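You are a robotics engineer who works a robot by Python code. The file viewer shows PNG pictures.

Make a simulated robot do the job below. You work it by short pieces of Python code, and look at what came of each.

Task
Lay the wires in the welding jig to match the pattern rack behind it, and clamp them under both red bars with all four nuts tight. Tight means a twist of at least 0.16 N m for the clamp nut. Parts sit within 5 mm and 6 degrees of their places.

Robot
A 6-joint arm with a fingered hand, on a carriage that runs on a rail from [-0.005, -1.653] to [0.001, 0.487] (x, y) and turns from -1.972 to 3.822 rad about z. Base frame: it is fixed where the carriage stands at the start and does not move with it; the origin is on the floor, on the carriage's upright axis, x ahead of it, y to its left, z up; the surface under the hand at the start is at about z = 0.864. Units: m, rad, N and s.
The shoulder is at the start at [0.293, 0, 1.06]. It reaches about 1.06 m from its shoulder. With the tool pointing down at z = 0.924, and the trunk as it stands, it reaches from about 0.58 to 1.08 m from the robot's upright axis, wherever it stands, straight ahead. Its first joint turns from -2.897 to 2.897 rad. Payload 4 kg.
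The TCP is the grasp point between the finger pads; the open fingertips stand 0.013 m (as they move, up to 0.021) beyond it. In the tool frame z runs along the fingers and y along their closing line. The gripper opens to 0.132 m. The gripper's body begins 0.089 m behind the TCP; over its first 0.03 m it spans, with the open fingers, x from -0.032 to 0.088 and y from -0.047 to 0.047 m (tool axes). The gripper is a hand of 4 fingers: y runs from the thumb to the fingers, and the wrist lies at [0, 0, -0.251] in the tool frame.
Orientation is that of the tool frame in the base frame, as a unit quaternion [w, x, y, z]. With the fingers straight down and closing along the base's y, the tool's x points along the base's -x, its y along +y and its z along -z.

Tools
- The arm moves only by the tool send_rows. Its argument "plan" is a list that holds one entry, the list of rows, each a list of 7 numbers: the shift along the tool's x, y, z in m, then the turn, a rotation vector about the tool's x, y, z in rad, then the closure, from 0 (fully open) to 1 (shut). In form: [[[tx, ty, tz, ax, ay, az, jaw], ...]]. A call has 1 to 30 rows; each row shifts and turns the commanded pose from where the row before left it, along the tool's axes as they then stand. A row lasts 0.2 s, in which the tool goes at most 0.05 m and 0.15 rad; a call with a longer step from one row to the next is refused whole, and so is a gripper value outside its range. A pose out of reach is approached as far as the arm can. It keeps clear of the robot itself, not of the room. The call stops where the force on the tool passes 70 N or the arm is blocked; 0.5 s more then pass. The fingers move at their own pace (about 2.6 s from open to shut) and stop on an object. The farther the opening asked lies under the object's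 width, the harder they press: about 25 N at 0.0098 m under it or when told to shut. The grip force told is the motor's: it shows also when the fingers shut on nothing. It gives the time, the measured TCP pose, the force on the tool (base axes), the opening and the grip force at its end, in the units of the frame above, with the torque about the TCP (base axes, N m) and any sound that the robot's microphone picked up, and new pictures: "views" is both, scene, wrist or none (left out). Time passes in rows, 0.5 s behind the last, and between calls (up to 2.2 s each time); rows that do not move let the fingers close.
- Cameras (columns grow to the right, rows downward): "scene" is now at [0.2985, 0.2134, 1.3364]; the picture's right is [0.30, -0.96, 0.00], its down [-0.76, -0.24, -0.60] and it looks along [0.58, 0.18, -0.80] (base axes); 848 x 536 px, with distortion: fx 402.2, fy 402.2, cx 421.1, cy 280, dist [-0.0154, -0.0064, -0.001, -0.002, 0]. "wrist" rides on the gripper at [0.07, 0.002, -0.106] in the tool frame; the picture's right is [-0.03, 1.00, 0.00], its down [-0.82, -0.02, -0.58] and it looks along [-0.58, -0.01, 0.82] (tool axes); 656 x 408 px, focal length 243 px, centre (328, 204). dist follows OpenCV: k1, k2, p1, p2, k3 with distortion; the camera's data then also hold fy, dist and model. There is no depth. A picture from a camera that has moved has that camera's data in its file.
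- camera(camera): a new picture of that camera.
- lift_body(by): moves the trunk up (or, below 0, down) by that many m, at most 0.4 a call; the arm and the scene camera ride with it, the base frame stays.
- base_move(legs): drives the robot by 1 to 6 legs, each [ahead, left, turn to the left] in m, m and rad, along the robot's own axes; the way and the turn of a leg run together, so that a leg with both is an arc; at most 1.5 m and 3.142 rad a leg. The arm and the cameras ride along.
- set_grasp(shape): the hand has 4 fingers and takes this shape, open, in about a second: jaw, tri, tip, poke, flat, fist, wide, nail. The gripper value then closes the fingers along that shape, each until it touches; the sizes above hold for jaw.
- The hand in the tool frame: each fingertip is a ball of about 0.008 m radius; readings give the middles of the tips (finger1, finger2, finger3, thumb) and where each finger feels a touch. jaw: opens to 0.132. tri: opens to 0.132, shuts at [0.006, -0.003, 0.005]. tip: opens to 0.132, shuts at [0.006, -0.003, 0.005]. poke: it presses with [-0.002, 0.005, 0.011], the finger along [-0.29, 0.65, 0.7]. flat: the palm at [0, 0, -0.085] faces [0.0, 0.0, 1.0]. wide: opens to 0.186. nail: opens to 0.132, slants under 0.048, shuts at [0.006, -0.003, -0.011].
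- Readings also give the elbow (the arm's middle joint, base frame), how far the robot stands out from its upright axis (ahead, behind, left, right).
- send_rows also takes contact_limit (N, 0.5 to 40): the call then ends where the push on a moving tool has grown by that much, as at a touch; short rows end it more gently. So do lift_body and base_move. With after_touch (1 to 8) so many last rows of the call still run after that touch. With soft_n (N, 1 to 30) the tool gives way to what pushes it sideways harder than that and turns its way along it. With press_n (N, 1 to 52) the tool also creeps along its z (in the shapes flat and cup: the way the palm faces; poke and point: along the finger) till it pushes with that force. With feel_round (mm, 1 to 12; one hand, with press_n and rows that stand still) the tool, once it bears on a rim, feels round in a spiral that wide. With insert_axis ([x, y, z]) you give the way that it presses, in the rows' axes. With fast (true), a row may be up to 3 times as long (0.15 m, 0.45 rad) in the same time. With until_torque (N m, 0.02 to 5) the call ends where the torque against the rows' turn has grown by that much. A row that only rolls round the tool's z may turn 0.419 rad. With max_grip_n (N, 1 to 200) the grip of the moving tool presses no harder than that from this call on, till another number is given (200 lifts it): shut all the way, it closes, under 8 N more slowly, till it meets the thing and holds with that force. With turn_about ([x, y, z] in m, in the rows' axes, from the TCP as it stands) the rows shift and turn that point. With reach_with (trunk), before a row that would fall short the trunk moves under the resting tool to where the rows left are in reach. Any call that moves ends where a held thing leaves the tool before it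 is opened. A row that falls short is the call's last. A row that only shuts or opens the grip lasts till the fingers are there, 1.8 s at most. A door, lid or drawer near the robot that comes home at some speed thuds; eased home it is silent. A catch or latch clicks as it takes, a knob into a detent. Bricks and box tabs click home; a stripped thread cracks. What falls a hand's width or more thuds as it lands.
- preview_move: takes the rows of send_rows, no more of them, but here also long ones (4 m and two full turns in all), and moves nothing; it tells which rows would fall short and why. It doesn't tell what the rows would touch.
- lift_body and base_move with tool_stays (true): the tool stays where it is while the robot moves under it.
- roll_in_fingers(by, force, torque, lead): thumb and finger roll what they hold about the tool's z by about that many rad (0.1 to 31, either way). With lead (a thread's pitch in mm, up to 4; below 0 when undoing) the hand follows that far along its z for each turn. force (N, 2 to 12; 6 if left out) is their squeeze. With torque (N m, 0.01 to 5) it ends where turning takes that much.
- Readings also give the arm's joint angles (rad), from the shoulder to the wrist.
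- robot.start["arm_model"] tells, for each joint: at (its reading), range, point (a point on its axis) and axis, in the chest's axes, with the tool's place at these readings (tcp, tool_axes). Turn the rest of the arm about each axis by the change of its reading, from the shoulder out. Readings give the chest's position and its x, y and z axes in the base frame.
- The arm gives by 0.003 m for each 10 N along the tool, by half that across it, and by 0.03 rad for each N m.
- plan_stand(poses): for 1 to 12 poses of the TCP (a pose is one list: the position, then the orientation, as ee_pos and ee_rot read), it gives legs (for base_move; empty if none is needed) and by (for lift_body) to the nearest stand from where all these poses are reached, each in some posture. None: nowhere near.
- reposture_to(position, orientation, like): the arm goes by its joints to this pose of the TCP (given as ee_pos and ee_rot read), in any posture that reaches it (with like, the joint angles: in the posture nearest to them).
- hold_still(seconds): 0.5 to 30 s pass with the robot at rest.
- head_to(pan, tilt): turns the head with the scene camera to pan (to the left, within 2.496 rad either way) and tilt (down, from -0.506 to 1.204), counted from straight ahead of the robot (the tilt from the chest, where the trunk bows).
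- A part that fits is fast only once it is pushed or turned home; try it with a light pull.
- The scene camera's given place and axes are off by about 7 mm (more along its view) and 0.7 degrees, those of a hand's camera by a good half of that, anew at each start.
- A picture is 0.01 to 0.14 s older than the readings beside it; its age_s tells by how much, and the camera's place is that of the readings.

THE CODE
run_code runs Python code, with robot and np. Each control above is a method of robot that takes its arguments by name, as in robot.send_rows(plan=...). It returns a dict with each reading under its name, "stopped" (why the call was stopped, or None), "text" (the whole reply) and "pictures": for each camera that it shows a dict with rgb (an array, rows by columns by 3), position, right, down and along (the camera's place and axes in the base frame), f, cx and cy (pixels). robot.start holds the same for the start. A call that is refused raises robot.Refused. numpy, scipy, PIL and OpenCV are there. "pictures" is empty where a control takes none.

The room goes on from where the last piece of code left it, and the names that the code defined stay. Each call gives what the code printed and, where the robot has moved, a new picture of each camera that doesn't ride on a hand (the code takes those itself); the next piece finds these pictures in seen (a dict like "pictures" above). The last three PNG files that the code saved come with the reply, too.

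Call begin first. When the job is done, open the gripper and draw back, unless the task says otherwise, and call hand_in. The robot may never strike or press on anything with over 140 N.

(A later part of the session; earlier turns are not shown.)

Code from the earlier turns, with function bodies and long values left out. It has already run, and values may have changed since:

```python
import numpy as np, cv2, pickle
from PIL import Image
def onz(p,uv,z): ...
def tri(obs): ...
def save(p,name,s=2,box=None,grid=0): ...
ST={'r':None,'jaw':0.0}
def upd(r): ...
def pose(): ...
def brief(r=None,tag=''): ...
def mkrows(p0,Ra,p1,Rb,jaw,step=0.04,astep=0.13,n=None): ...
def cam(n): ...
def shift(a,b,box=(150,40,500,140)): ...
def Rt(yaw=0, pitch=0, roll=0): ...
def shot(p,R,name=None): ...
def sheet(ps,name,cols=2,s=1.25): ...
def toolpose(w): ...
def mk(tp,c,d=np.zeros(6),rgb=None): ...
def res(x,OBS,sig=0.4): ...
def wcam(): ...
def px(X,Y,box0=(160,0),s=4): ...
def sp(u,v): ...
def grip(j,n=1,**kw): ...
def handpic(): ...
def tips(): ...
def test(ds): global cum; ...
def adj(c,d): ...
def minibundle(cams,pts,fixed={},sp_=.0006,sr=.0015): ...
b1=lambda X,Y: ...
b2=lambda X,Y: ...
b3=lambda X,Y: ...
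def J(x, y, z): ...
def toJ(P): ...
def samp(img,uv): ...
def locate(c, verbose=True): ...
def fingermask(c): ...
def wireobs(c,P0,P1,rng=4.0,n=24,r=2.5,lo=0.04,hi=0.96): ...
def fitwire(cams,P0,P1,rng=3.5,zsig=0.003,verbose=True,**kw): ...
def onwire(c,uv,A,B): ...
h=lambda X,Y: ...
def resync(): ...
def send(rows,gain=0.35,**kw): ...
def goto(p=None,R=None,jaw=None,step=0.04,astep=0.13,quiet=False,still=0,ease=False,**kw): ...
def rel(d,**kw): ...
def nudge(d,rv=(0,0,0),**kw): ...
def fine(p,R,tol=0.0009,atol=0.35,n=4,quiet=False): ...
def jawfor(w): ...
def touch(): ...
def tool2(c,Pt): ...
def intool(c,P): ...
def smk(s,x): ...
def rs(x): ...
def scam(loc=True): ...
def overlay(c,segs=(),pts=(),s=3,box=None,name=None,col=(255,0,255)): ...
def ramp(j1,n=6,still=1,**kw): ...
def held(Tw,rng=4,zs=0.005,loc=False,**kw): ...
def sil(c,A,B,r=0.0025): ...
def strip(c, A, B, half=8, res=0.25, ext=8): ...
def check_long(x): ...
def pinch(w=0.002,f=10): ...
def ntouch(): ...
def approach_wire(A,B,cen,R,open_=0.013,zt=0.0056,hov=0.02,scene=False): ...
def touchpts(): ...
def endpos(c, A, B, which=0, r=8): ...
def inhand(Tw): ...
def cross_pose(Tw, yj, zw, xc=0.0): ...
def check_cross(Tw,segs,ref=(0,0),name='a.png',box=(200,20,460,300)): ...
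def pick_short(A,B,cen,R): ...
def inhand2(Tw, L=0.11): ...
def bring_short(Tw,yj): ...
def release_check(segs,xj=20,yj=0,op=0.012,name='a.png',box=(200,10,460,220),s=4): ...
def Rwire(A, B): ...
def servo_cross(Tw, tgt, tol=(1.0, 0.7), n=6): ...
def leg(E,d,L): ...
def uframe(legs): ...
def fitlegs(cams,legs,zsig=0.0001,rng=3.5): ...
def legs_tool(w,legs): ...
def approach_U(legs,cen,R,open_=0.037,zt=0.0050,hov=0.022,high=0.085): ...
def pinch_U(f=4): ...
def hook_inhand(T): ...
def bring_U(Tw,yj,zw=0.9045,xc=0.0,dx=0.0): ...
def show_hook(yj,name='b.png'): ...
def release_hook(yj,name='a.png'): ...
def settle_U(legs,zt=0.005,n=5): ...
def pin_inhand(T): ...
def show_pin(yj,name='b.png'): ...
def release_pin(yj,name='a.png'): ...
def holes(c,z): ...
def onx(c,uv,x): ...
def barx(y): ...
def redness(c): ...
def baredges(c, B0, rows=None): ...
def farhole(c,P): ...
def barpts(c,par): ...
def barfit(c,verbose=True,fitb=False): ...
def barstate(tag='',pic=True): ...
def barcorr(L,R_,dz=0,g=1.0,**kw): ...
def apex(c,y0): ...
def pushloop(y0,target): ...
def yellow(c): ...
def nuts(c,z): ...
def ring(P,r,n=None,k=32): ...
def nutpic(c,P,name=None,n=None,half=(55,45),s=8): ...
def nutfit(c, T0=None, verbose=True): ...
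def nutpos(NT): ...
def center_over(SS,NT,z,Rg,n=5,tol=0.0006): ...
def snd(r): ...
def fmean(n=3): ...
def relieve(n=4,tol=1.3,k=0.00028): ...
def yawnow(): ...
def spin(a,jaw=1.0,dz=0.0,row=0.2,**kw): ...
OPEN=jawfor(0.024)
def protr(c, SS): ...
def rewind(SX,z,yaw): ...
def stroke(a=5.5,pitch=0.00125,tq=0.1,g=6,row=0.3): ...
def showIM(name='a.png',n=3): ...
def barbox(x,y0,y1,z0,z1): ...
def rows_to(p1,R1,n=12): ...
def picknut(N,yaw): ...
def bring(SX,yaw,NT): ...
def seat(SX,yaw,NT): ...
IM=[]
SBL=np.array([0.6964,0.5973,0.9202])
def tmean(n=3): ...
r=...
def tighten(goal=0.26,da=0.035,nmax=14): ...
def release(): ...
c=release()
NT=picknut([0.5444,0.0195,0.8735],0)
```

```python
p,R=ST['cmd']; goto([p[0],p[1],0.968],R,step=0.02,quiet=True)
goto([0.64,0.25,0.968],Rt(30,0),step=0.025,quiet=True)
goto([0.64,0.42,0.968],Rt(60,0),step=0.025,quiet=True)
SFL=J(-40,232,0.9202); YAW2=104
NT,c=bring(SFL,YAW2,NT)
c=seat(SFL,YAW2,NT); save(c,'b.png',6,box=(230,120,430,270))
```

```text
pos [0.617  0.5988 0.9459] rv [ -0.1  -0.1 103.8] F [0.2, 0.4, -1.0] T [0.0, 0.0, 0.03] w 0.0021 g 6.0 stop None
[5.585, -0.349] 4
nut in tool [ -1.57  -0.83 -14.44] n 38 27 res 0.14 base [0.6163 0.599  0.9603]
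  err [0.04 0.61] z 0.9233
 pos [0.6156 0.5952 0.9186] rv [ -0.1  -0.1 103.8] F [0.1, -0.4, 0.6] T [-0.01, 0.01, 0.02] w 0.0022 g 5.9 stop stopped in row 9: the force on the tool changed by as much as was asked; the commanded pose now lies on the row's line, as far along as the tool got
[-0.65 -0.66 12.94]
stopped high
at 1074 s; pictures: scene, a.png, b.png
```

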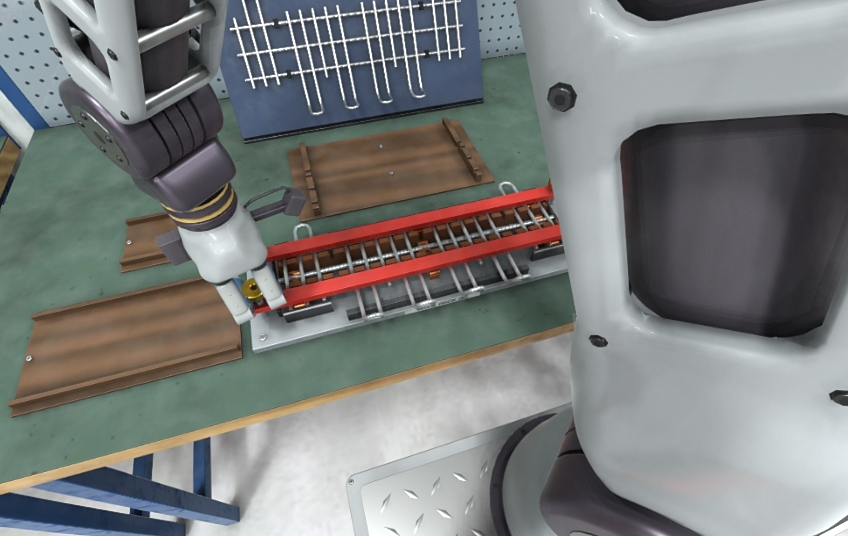

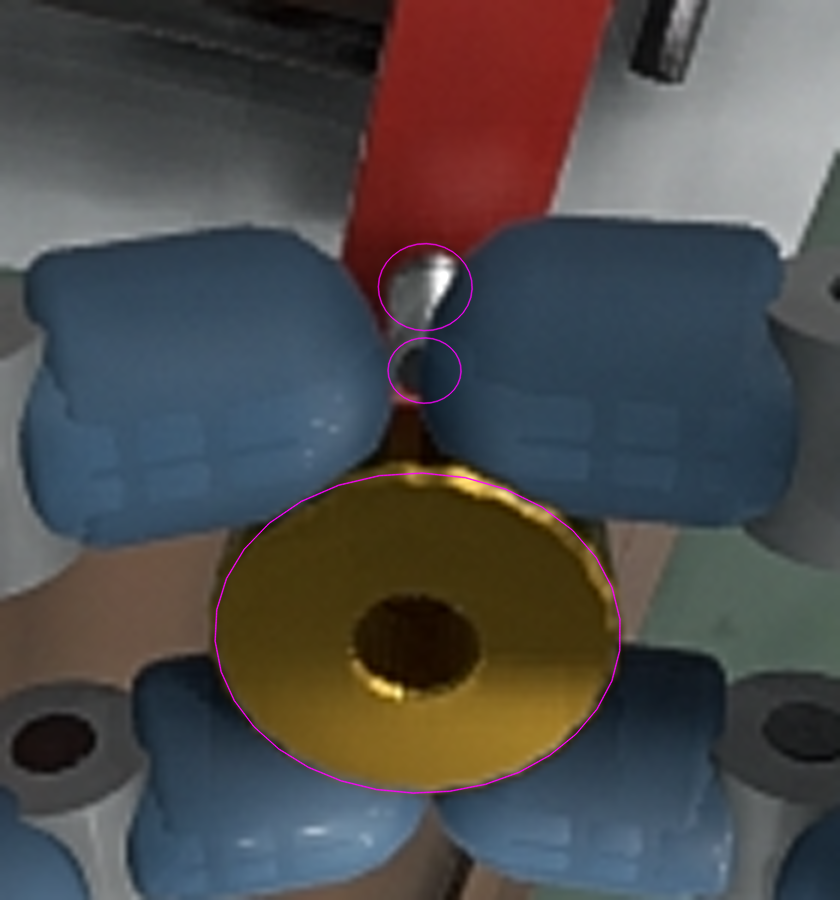

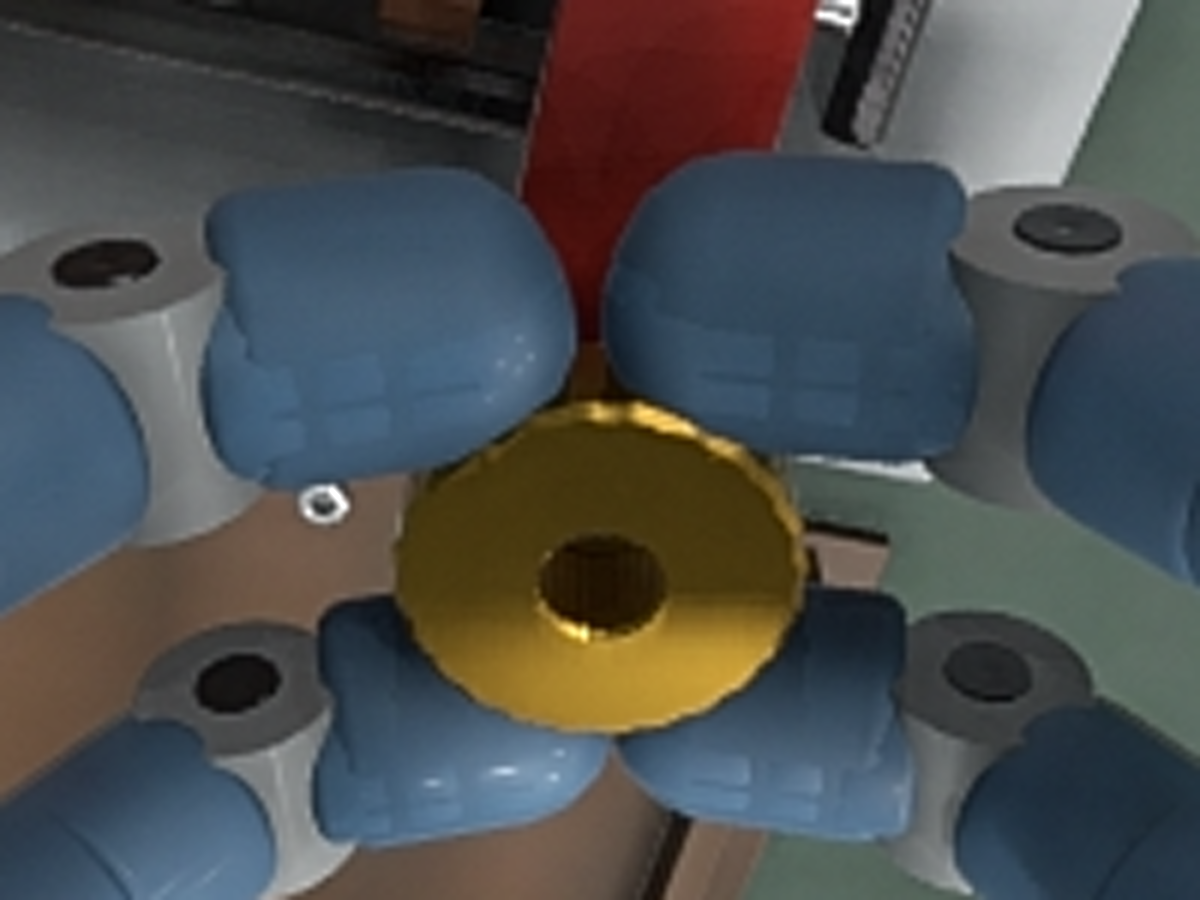

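```python
resync(); p,R=ST['cmd']
goto([0.6163,0.5972,0.922],Rt(YAW2,0),step=0.002,quiet=True); brief()
c=wcam(); NT=nutfit(c)
p,R=ST['cmd']; goto(p+[0,0,-0.008],R,step=0.001,contact_limit=2.5); P,c=nutpos(NT); print(np.round((P-SFL)*1e3,2))
def pressdown():
    for i in range(5):
        r=send([[0,0,0,0,0,0,1.0]]*6,press_n=2.5); resync(); print('  press',r['ee_pos'],r.get('mean force'),r['contact_force'],snd(r))
        if r['mean force'][2]>1.2: break
        F=np.array(r['mean force'])
        if np.linalg.norm(F[:2])>2.5: relieve(n=1,k=0.0002)
    c=wcam(); nutfit(c); return c
if pose()[0][2]<0.918: c=pressdown()
save(c,'b.png',6,box=(230,120,430,270))
```

```text
pos [0.6158 0.5965 0.9206] rv [  0.7   0.3 104.5] F [0.5, -0.5, 0.2] T [0.04, -0.03, -0.02] w 0.0023 g 5.9 stop None
nut in tool [ -1.86  -0.67 -14.22] n 39 27 res 0.1 base [0.6157 0.5983 0.9352]
 pos [0.6158 0.597  0.9122] rv [  0.7   0.3 104.5] F [0.3, 0.0, -1.0] T [-0.02, -0.02, -0.01] w 0.002 g 5.8 stop None
[-0.5   1.71  6.56]
  press [0.6168, 0.5985, 0.9077] [0.01, -0.07, -0.59] [-0.7, -0.3, -1.4] []
  press [0.6164, 0.5973, 0.9059] [-0.6, 0.35, 0.57] [-0.6, -0.3, 2.1] []
  press [0.6163, 0.5973, 0.9061] [-0.29, -0.13, 1.89] [-1.2, -0.2, 0.4] []
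nut in tool [ -0.35  -0.57 -15.58] n 39 3 res 0.09 base [0.6165 0.5974 0.9216]
at 1081 s; pictures: scene, b.png
```

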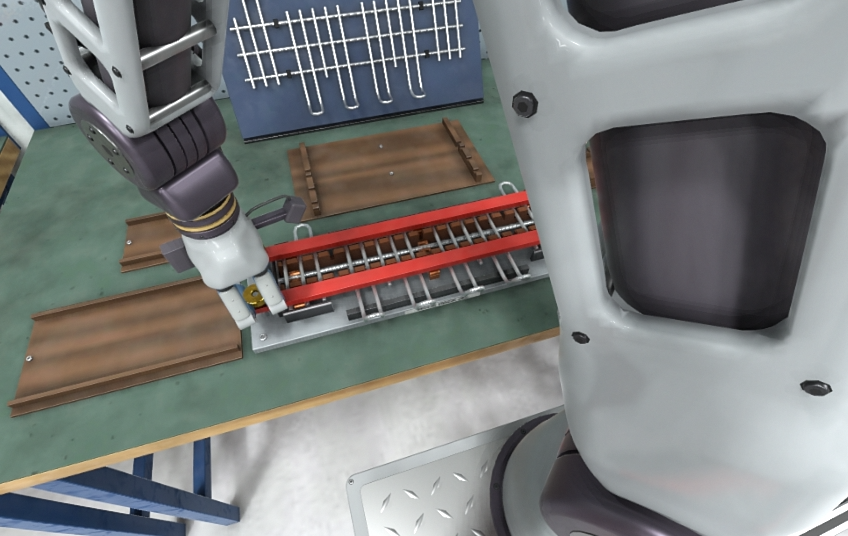

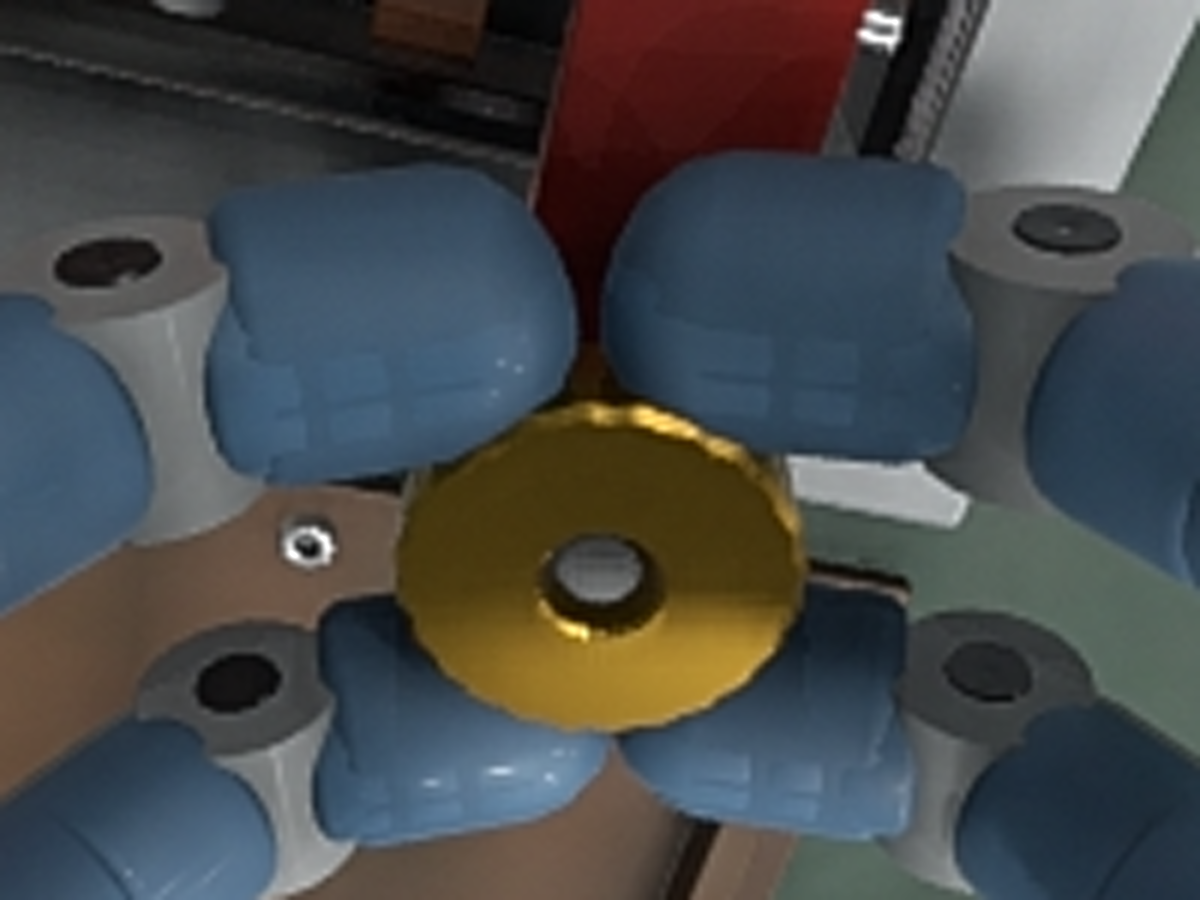

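```python
def rundown(SX,yaw):
    IM.clear()
    r=spin(5.4,press_n=2,until_torque=0.1)
    h_,c=rewind(SX,0.9055,yaw)
    for z in (0.9045,0.9035,0.903):
        if r['stopped']: break
        r=stroke(5.4,tq=0.09,row=0.25)
        h_,c=rewind(SX,z,yaw)
    showIM('c.png',2); return r
SFL=np.array([0.6164,0.5973,0.9202])
r=rundown(SFL,YAW2)
```

```text
spin 5.40 yaw 154.6 pos [0.6157, 0.596, 0.9056] F [0.1, 0.1, -0.2] T [-0.01, -0.03, 0.02] g 6.1 None []
rewound [0.6148 0.5978 0.9066] touch 0 protr 0.00 nut top [0.6158 0.5965 0.9218]
  grip gapA 5.7 gapB 3.8 midA 0.4 midB -3.2 z [-11.   -8.9 -10.5  -9. ] F [2.5, -0.8, 2.1] 3
spin 5.40 yaw 154.1 pos [0.6161, 0.5973, 0.9049] F [3.1, -4.1, -1.0] T [0.02, 0.0, 0.03] g 6.4 None []
rewound [0.6163 0.5966 0.904 ] touch 0 protr 0.72 nut top [0.6158 0.5972 0.9196]
  grip gapA 2.0 gapB 4.3 midA -0.4 midB -0.4 z [-11.5 -11.  -10.8 -11.9] F [-1.6, 1.1, -0.1] 4
spin 5.40 yaw 154.3 pos [0.6157, 0.5964, 0.9047] F [-0.7, -0.7, -0.4] T [-0.01, 0.01, 0.06] g 3.6 None []
rewound [0.6164 0.5982 0.9034] touch 0 protr 1.35 nut top [0.6162 0.5963 0.9187]
  grip gapA 6.3 gapB -1.7 midA 1.1 midB 0.1 z [-10.7 -11.5 -11.5 -10.7] F [-1.1, 1.8, 0.6] 4
spin 5.40 yaw 154.0 pos [0.6155, 0.5974, 0.903] F [-3.3, -0.5, 0.4] T [0.03, -0.04, 0.02] g 6.3 None []
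rewound [0.6171 0.5981 0.9031] touch 0 protr 2.40 nut top [0.6168 0.5972 0.9173]
at 1131 s; pictures: scene, c.png
```

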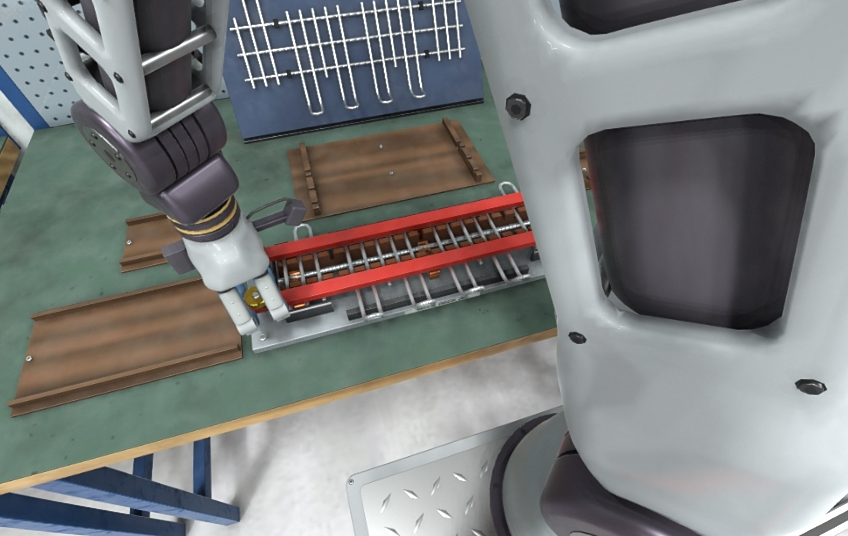

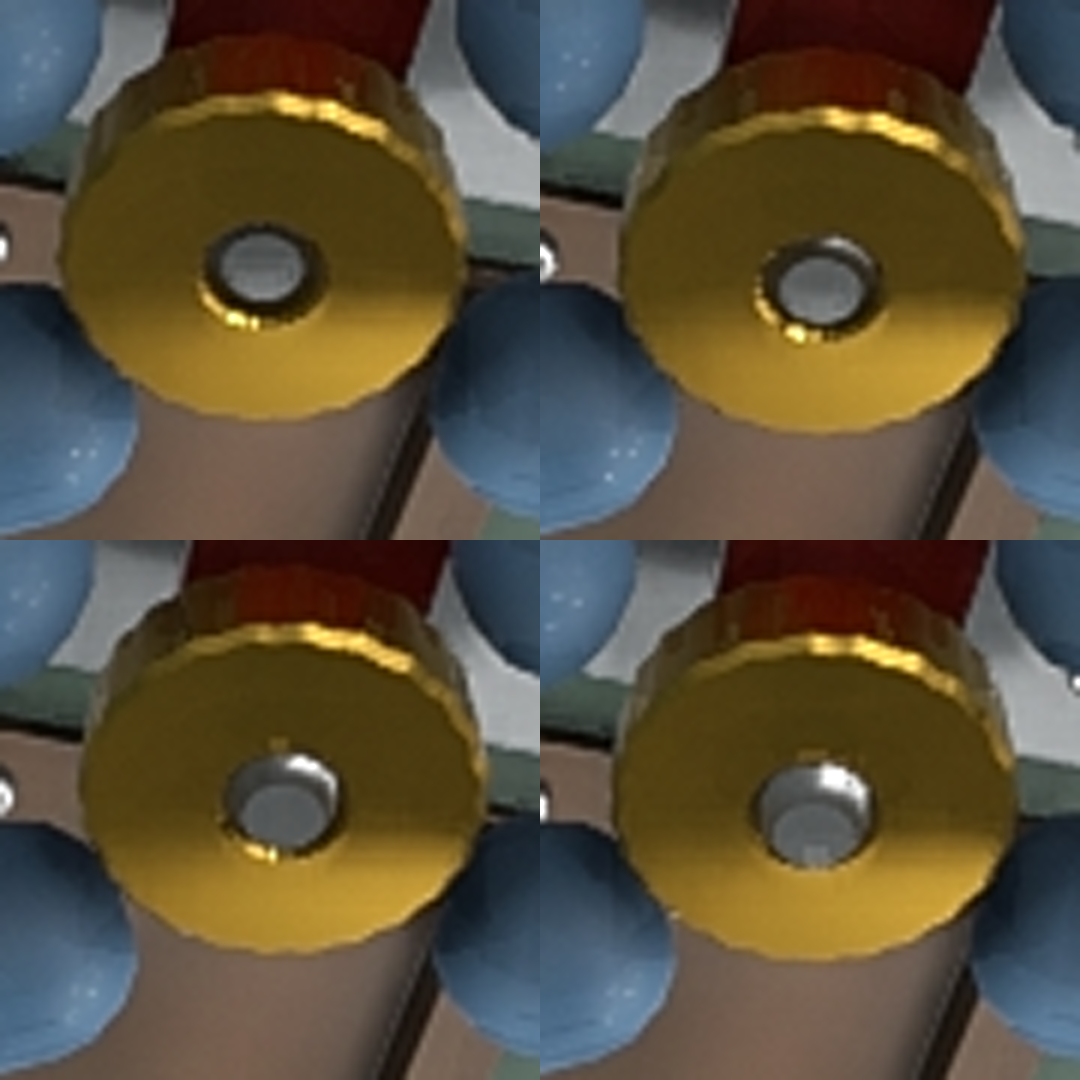

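```python
p,R=ST['cmd']; goto(p+[0,0,0.065],R,step=0.012,quiet=True)
goto([0.65,0.35,0.98],Rt(40,0),quiet=True)
goto([0.58,-0.04,0.97],Rt(0,0),quiet=True)
NT=picknut([0.562,-0.0718,0.8735],0)
im_a=np.array(Image.open('a.png')); Image.fromarray(im_a).save('c.png')
SFR=np.array([0.6155,0.1335,0.9202]); YAW3=42
NT,c=bring(SFR,YAW3,NT)
```

```text
nut in tool [-0.33  0.71  9.94] n 39 27 res 0.06 base [ 0.5625 -0.0704  0.8726]
nut at [ 0.562  -0.0704  0.8735]
 pos [ 0.5622 -0.0704  0.8588] rv [0.  0.  0.1] F [-0.4, 0.4, 1.0] T [0.03, 0.01, 0.0] w 0.0277 g 0.0 stop None
[]
 pos [ 0.5622 -0.0705  0.8586] rv [-0.1  0.   0.1] F [0.0, 0.2, 0.1] T [-0.02, 0.0, -0.01] w 0.0027 g 5.3 stop None
['touch: [[0.0133, 0.005, -0.0115], [-0.0141, 0.0027, -0.0108], [-0.0141, -0.0054, -0.0114], [0.0132, -0.0077, -0.0113]]'] gapA 2.5 gapB -0.8 midA -1.9 midB -0.3 z [-10.4 -12.7 -11.3 -10.9]
nut in tool [ -0.93  -1.32 -14.13] n 39 27 res 0.11 base [ 0.5626 -0.0711  0.8725]
4 [-0.11, 0.02, -0.81]
nut in tool [ -0.96  -1.34 -14.12] n 39 27 res 0.11 base [ 0.5626 -0.0721  0.8877]
 pos [0.6158 0.134  0.9431] rv [ 0.4  0.2 41.7] F [0.2, -0.1, -1.3] T [0.01, 0.0, 0.01] w 0.0015 g 6.5 stop None
[5.76, -0.175] 4
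nut in tool [ -1.4   -1.35 -13.19] n 39 27 res 0.11 base [0.6177 0.1339 0.9567]
at 1156 s; pictures: scene, c.png, a.png
```

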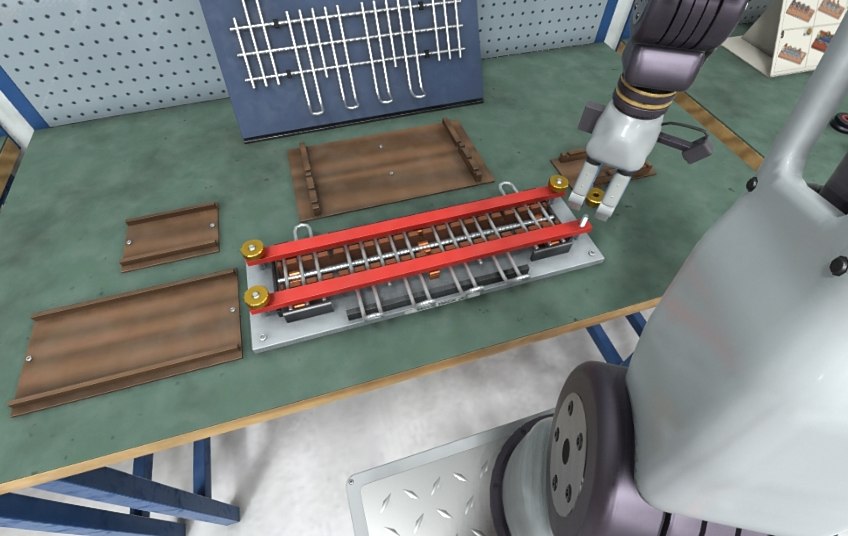

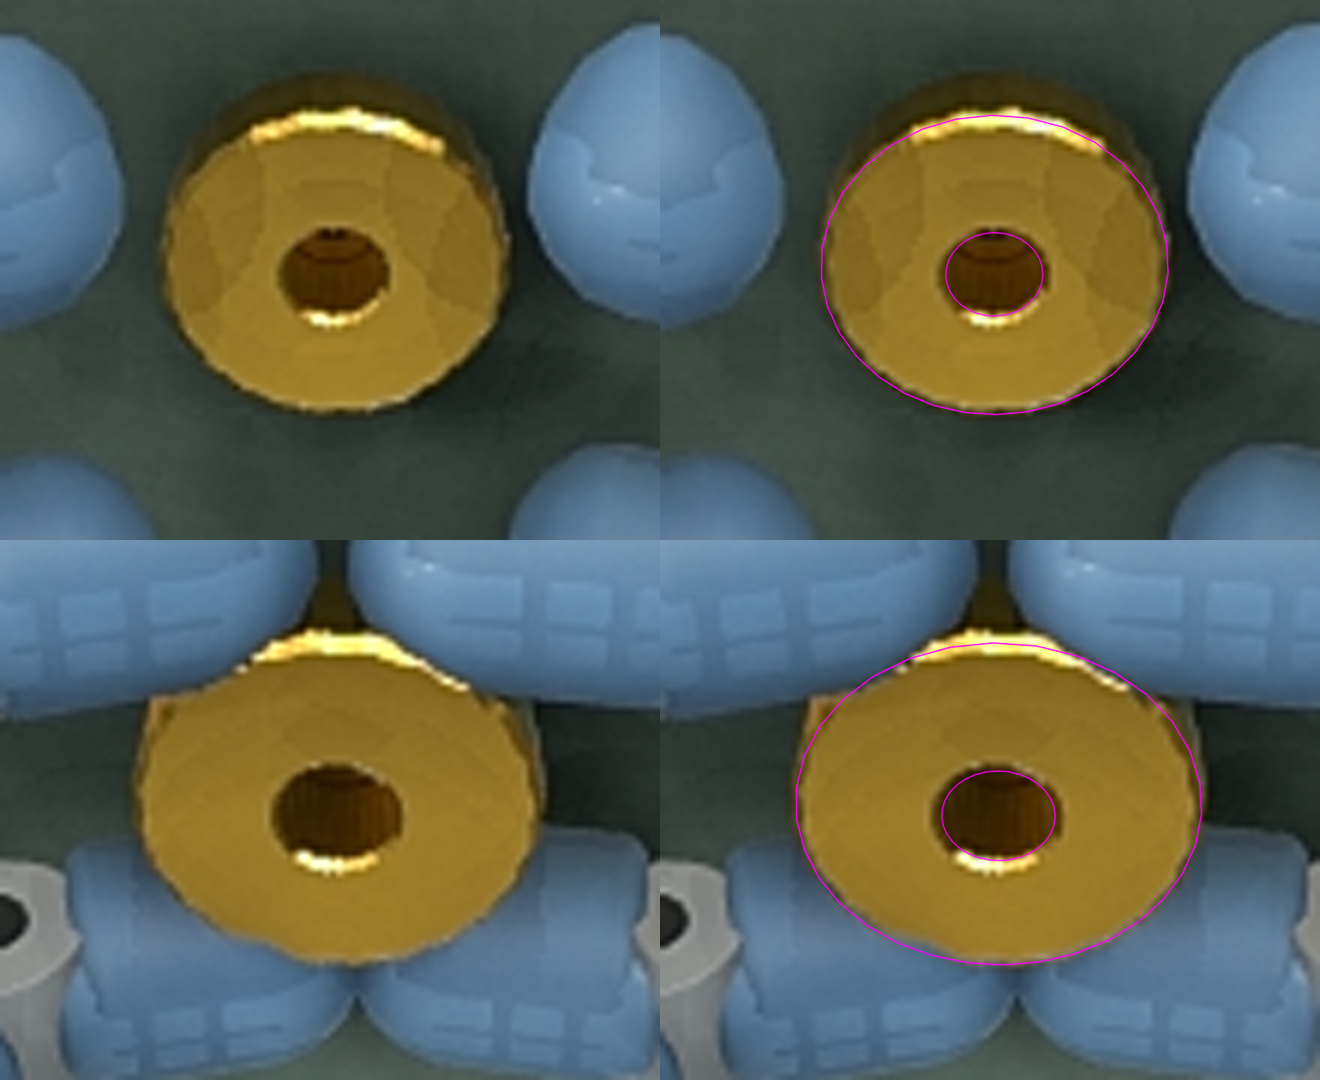

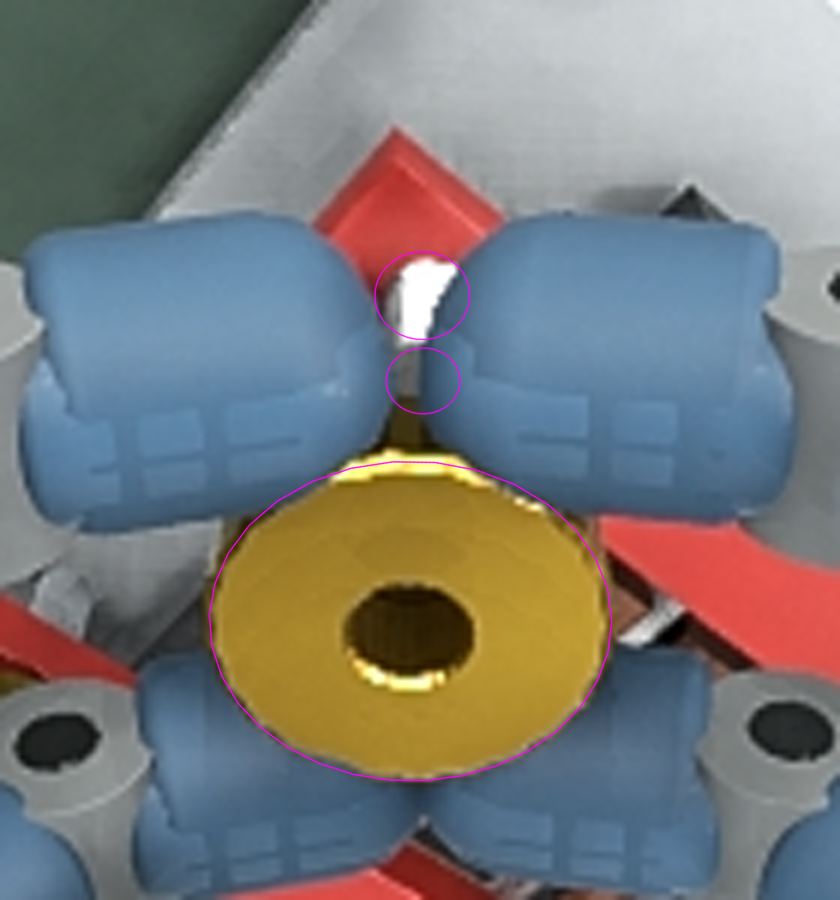

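```python
NT=np.array([-0.0003,-0.0013,-0.0143])
center_over(SFR,NT,0.9245,Rt(YAW3,0),n=3,tol=0.0009)
p,R=ST['cmd']; goto(p+[0,0,-0.010],R,step=0.001,contact_limit=2.5); P,c=nutpos(NT); print(np.round((P-SFR)*1e3,2))
if pose()[0][2]<0.918: c=pressdown()
save(c,'b.png',6,box=(230,120,430,270))
```

```text
err [-0.71  0.32] z 0.923
 pos [0.6153 0.1329 0.9135] rv [ 0.  -0.2 42.3] F [-0.7, -0.7, -1.4] T [-0.01, 0.03, -0.01] w 0.0014 g 6.4 stop None
[ 0.5  -1.46  7.56]
  press [0.6141, 0.1335, 0.9102] [0.21, -0.06, -0.76] [0.2, 0.7, -0.8] []
  press [0.6155, 0.135, 0.907] [-0.46, 0.5, 0.4] [-0.9, 0.8, 2.0] []
  press [0.6155, 0.135, 0.9068] [-0.49, 0.41, 1.73] [0.2, 0.2, 2.2] []
nut in tool [ -0.69  -0.97 -14.73] n 39 19 res 0.1 base [0.6159 0.1345 0.921 ]
at 1164 s; pictures: scene, b.png
```

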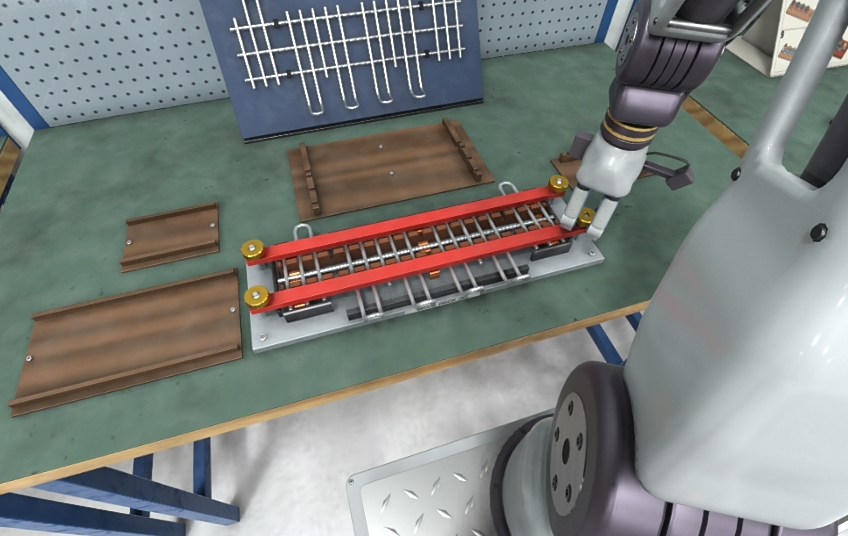

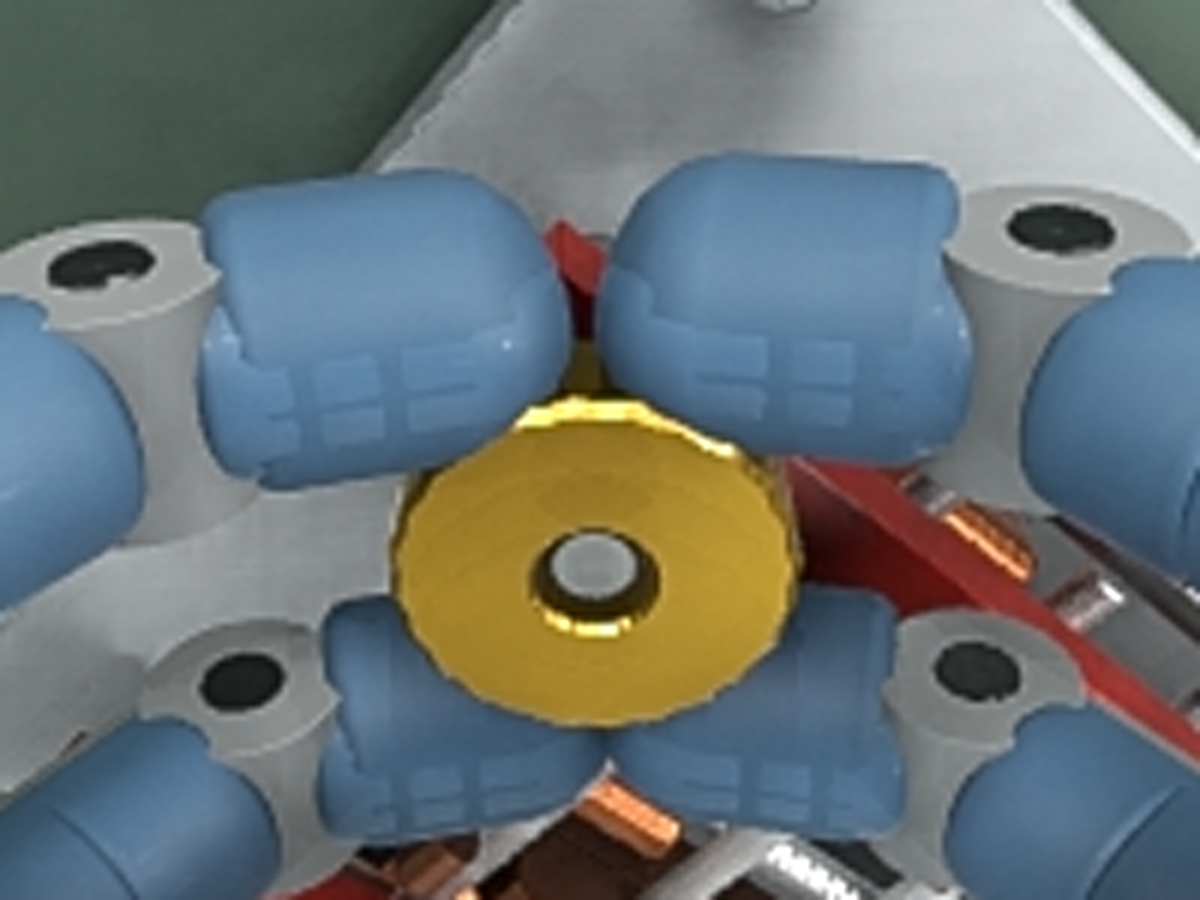

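```python
SFR=np.array([0.6155,0.1338,0.9202])
r=rundown(SFR,YAW3)
def snug():
    grip(1.0,1,max_grip_n=7); print(tips(),ntouch(),ST['r']['wrist_torque'],ST['r']['contact_force'])
    for i in range(2):
        r=spin(2.45,dz=0.0005,until_torque=0.1,row=0.085)
        if r['stopped']: break
    print(tmean()); return r
if not r['stopped']: r=snug()
```

```text
spin 5.40 yaw 92.6 pos [0.6154, 0.1342, 0.9048] F [-0.7, -2.8, -0.5] T [0.05, -0.02, 0.05] g 6.0 None []
rewound [0.6161 0.1342 0.9058] touch 0 protr 0.00 nut top [0.6152 0.1338 0.9203]
  grip gapA 5.8 gapB 3.1 midA -0.6 midB -1.3 z [-11.1 -11.5 -10.5  -9.8] F [-0.4, 0.8, 0.2] 4
spin 5.40 yaw 92.3 pos [0.6141, 0.1329, 0.9059] F [-0.6, -2.7, -0.1] T [0.05, -0.04, 0.04] g 6.2 None []
rewound [0.616  0.1339 0.9038] touch 0 protr 0.74 nut top [0.6151 0.1333 0.9189]
  grip gapA 11.6 gapB 2.8 midA -2.2 midB -1.5 z [ -9.7 -10.4 -11.2 -10.7] F [0.3, 1.7, 0.3] 3
spin 5.40 yaw 92.4 pos [0.6131, 0.1347, 0.9041] F [-0.4, 0.2, -1.8] T [-0.03, 0.01, 0.06] g 4.3 None []
rewound [0.6153 0.1333 0.9041] touch 0 protr 1.46 nut top [0.6154 0.1336 0.9176]
  grip gapA 3.3 gapB 11.4 midA 1.6 midB 0.2 z [-10.7 -11.3  -9.4 -10.1] F [-0.7, -2.0, 0.2] 3
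spin 5.40 yaw 92.6 pos [0.6153, 0.1327, 0.904] F [2.6, -0.7, -0.3] T [0.0, 0.01, 0.02] g 5.3 None []
rewound [0.6164 0.1334 0.9034] touch 0 protr 2.65 nut top [0.6156 0.1341 0.9173]
gapA 4.7 gapB -2.4 midA 0.9 midB 0.0 z [-11.6 -10.9 -12.5 -12.2] 4 [-0.05, -0.02, 0.0] [-1.4, 1.3, 0.7]
spin 2.45 yaw -98.6 pos [0.6166, 0.1318, 0.9022] F [-1.4, -4.7, 1.0] T [0.06, -0.03, 0.04] g 7.2 None []
spin 2.45 yaw -177.1 pos [0.6151, 0.1339, 0.9022] F [-1.6, -0.3, 0.1] T [0.04, -0.04, 0.11] g 6.9 stopped in row 17: the torque grew by the amount asked; the commanded pose is now the measured one ['stopped in row 17: the torque grew by the amount asked; the commanded pose is now the measured one']
(np.float64(0.09), [0.11, 0.08, 0.08])
at 1225 s; pictures: scene, c.png
```

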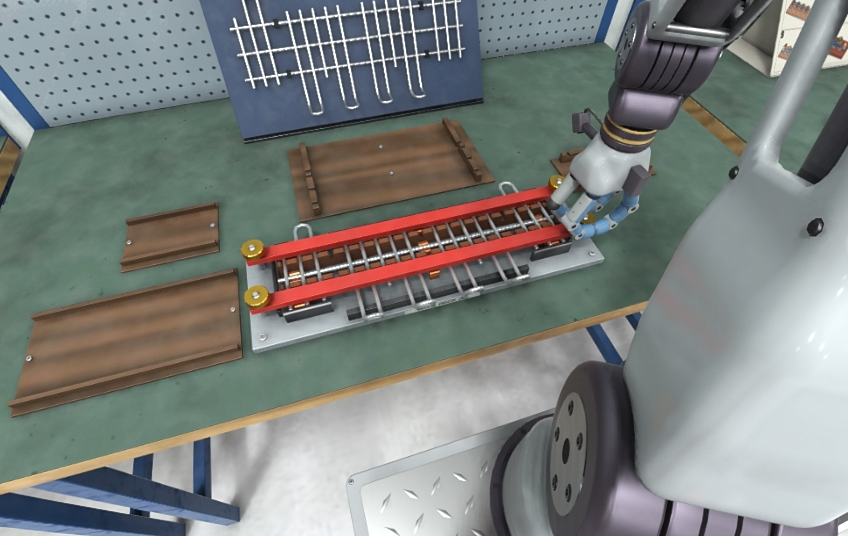

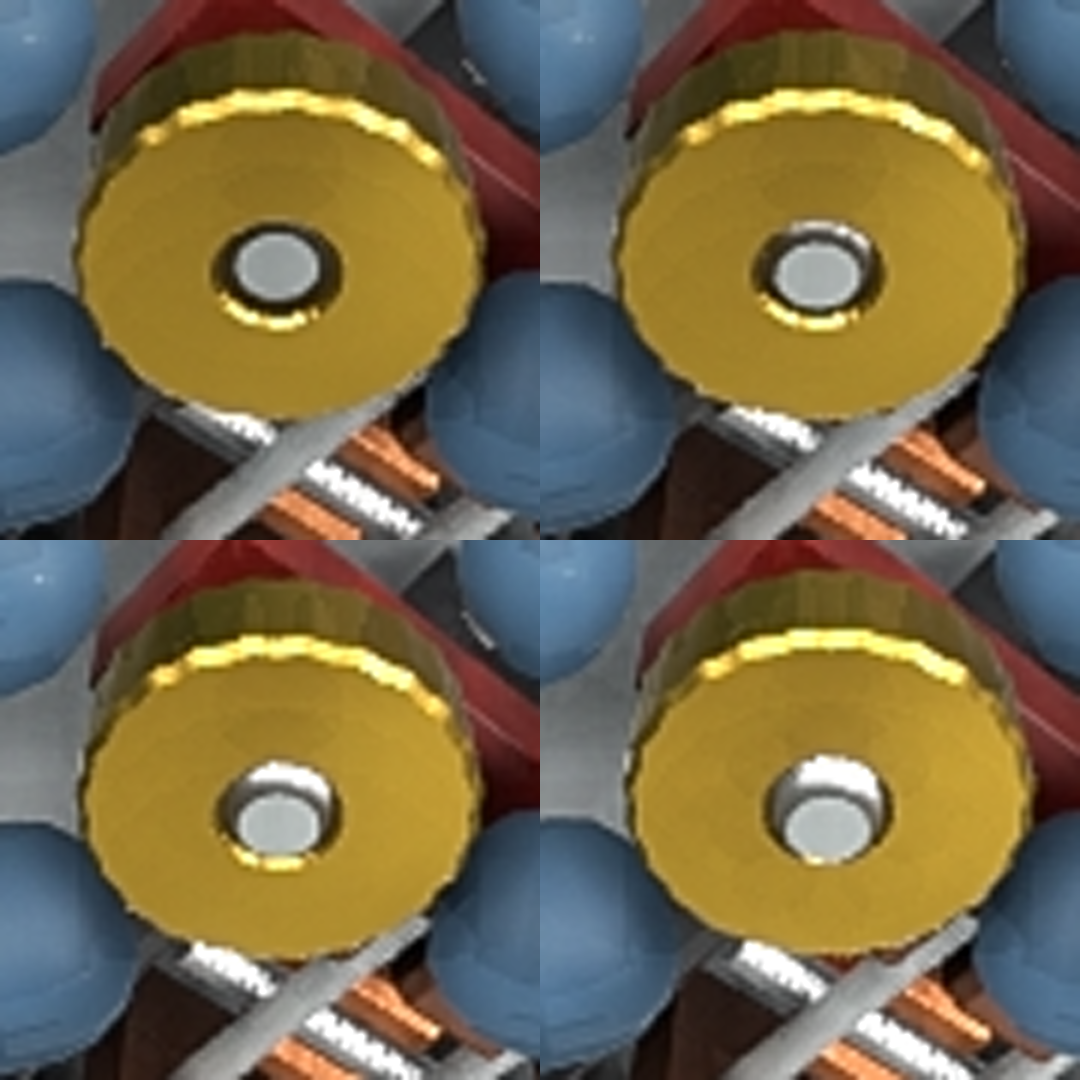

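```python
tighten(); print(touch())
c=release(); print('protr',protr(c,SFR)[0]); IM.clear(); IM.append(save(c,None,6,box=(285,170,375,260)))
def goto_nut(SX,yaw,z=0.9025):
    p=pose()[0]; y0=yawnow(); 
    if y0>yaw+15: y0-=360
    n=max(1,int(np.ceil(abs(yaw-y0)/100)))
    for k in range(1,n+1):
        q=p+(np.r_[SX[:2],0.968]-p)*k/n; q[2]=0.968
        if k<n: q[0]=max(q[0],0.65)
        goto(q,Rt(y0+(yaw-y0)*k/n,0),jaw=OPEN,quiet=True)
    assert np.linalg.norm(pose()[0][:2]-SX[:2])<0.005,pose()[0]
    goto([SX[0],SX[1],0.925],Rt(yaw,0),step=0.012,quiet=True,ease=True); fine(np.r_[SX[:2],0.923],Rt(yaw,0),quiet=True)
    goto([SX[0],SX[1],z],Rt(yaw,0),step=0.003,contact_limit=3); assert ST['r']['stopped'] is None
    for i in range(3):
        e=np.r_[SX[:2],z]-pose()[0]
        if np.linalg.norm(e[:2])<0.0011 and abs(e[2])<0.001: break
        p,R=ST['cmd']; goto(p+e*0.6,R,quiet=True)
    c=wcam(); print('at nut',pose()[0].round(4),'protr %.2f'%protr(c,SX)[0],ntouch()); IM.append(save(c,None,6,box=(285,170,375,260))); return c
print(yawnow())
p,R=ST['cmd']
r=spin(-2.0,jaw=OPEN,row=0.4)
c=goto_nut(SFL,YAW2,0.903)
r=snug(); showIM('c.png',2)
```

```text
yaw -178.9 Tz 0.13 F [-0.8, 0.8, -0.4] g 7.1 []
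  yaw 179.1 Tz 0.14 F [-0.1, -0.3, -0.7] g 7.2 []
  yaw 177.0 Tz 0.18 F [0.4, 0.2, 0.7] g 7.2 []
  yaw 175.3 Tz 0.2 F [2.5, 3.1, -0.3] g 7.4 []
  yaw 173.2 Tz 0.16 F [-0.1, 1.3, -0.1] g 6.9 []
  yaw 171.2 Tz 0.17 F [-0.2, 1.0, 0.7] g 7.3 []
  yaw 169.1 Tz 0.16 F [0.0, 0.3, -0.1] g 7.1 []
  yaw 167.3 Tz 0.23 F [2.0, 2.5, 0.2] g 6.9 []
  yaw 165.3 Tz 0.23 F [-0.1, 0.6, 0.0] g 6.8 []
  yaw 163.2 Tz 0.19 F [0.1, -0.2, -0.3] g 6.6 []
  yaw 161.1 Tz 0.23 F [1.2, 1.5, 0.2] g 7.1 []
  yaw 159.4 Tz 0.24 F [0.5, -0.4, 1.3] g 7.1 []
  yaw 157.3 Tz 0.27 F [0.9, -0.5, 0.0] g 6.9 []
   mean (np.float64(0.233), [0.21, 0.24, 0.25])
  yaw 155.6 Tz 0.26 F [0.3, 1.8, 0.0] g 6.9 []
   mean (np.float64(0.243), [0.23, 0.24, 0.26])
['touch: [[0.0135, 0.0045, -0.0131], [-0.0149, 0.0032, -0.009], [-0.0146, -0.0024, -0.0109], [0.012, -0.0076, -0.011]]']
open [0.04, -0.02, -0.03] [0.0, 1.0, 0.5] 0 []
protr 4.007586339023539
154.8180743980916
spin -2.00 yaw -90.6 pos [0.615, 0.1338, 0.967] F [1.0, 1.1, 0.3] T [-0.01, -0.01, 0.01] g 0.1 None []
 pos [0.6156 0.5969 0.9022] rv [  0.3   0.  104. ] F [0.8, 0.1, 0.7] T [0.01, -0.02, -0.02] w 0.0249 g 0.0 stop None
at nut [0.6156 0.5969 0.9022] protr 2.20 0
gapA 5.2 gapB 1.9 midA -2.2 midB 0.3 z [-10.1 -11.4 -10.5 -11.9] 4 [-0.04, 0.01, -0.03] [0.4, -0.3, 0.0]
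spin 2.45 yaw -36.6 pos [0.6164, 0.5985, 0.9041] F [10.8, -1.7, -0.5] T [0.03, 0.09, 0.05] g 7.3 None []
spin 2.45 yaw -102.9 pos [0.6167, 0.5974, 0.9022] F [1.5, -1.8, 0.4] T [0.04, 0.03, 0.07] g 7.5 stopped in row 15: the torque grew by the amount asked; the commanded pose is now the measured one ['stopped in row 15: the torque grew by the amount asked; the commanded pose is now the measured one']
(np.float64(0.063), [0.05, 0.06, 0.08])
at 1265 s; pictures: scene, c.png
```

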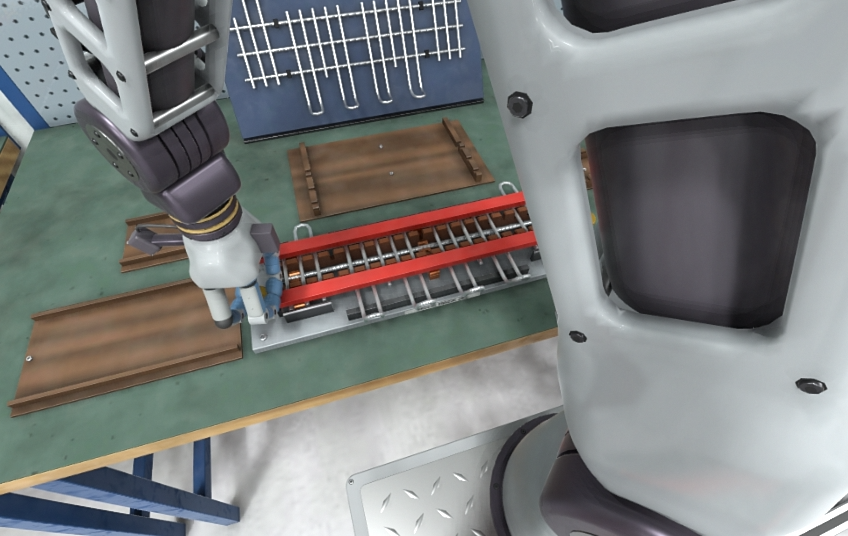

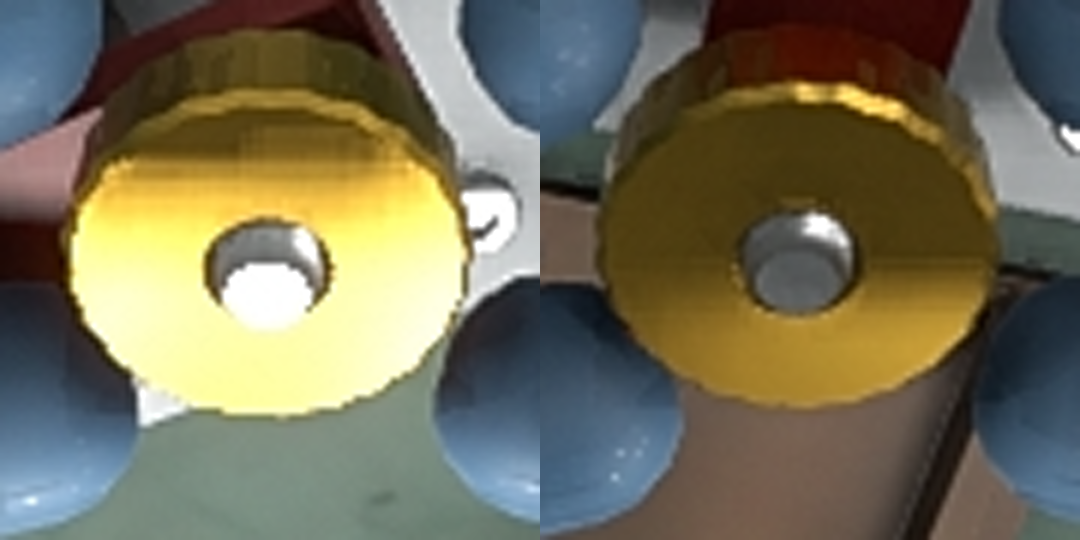

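```python
grip(1.0,1,max_grip_n=8)
tighten(goal=0.27,nmax=22); print(touch())
c=wcam(); save(c,'a.png',6,box=(230,120,430,270))
```

```text
yaw -104.4 Tz 0.13 F [4.1, -1.4, 0.1] g 8.1 []
  yaw -106.1 Tz 0.19 F [3.6, -2.0, 0.2] g 8.1 []
  yaw -108.2 Tz 0.2 F [4.6, -2.1, 0.7] g 7.4 []
  yaw -110.0 Tz 0.22 F [4.5, -1.4, 0.3] g 7.6 []
  yaw -111.9 Tz 0.24 F [2.5, -2.2, -0.2] g 8.1 []
  yaw -114.2 Tz 0.25 F [4.9, -0.9, 0.2] g 8.4 []
   mean (np.float64(0.277), [0.27, 0.3, 0.26])
['touch: [[0.0141, 0.0042, -0.0115], [-0.0151, 0.0026, -0.0093], [-0.0154, -0.0035, -0.0108], [0.0132, -0.0058, -0.0118]]']
at 1271 s; pictures: scene, a.png
```

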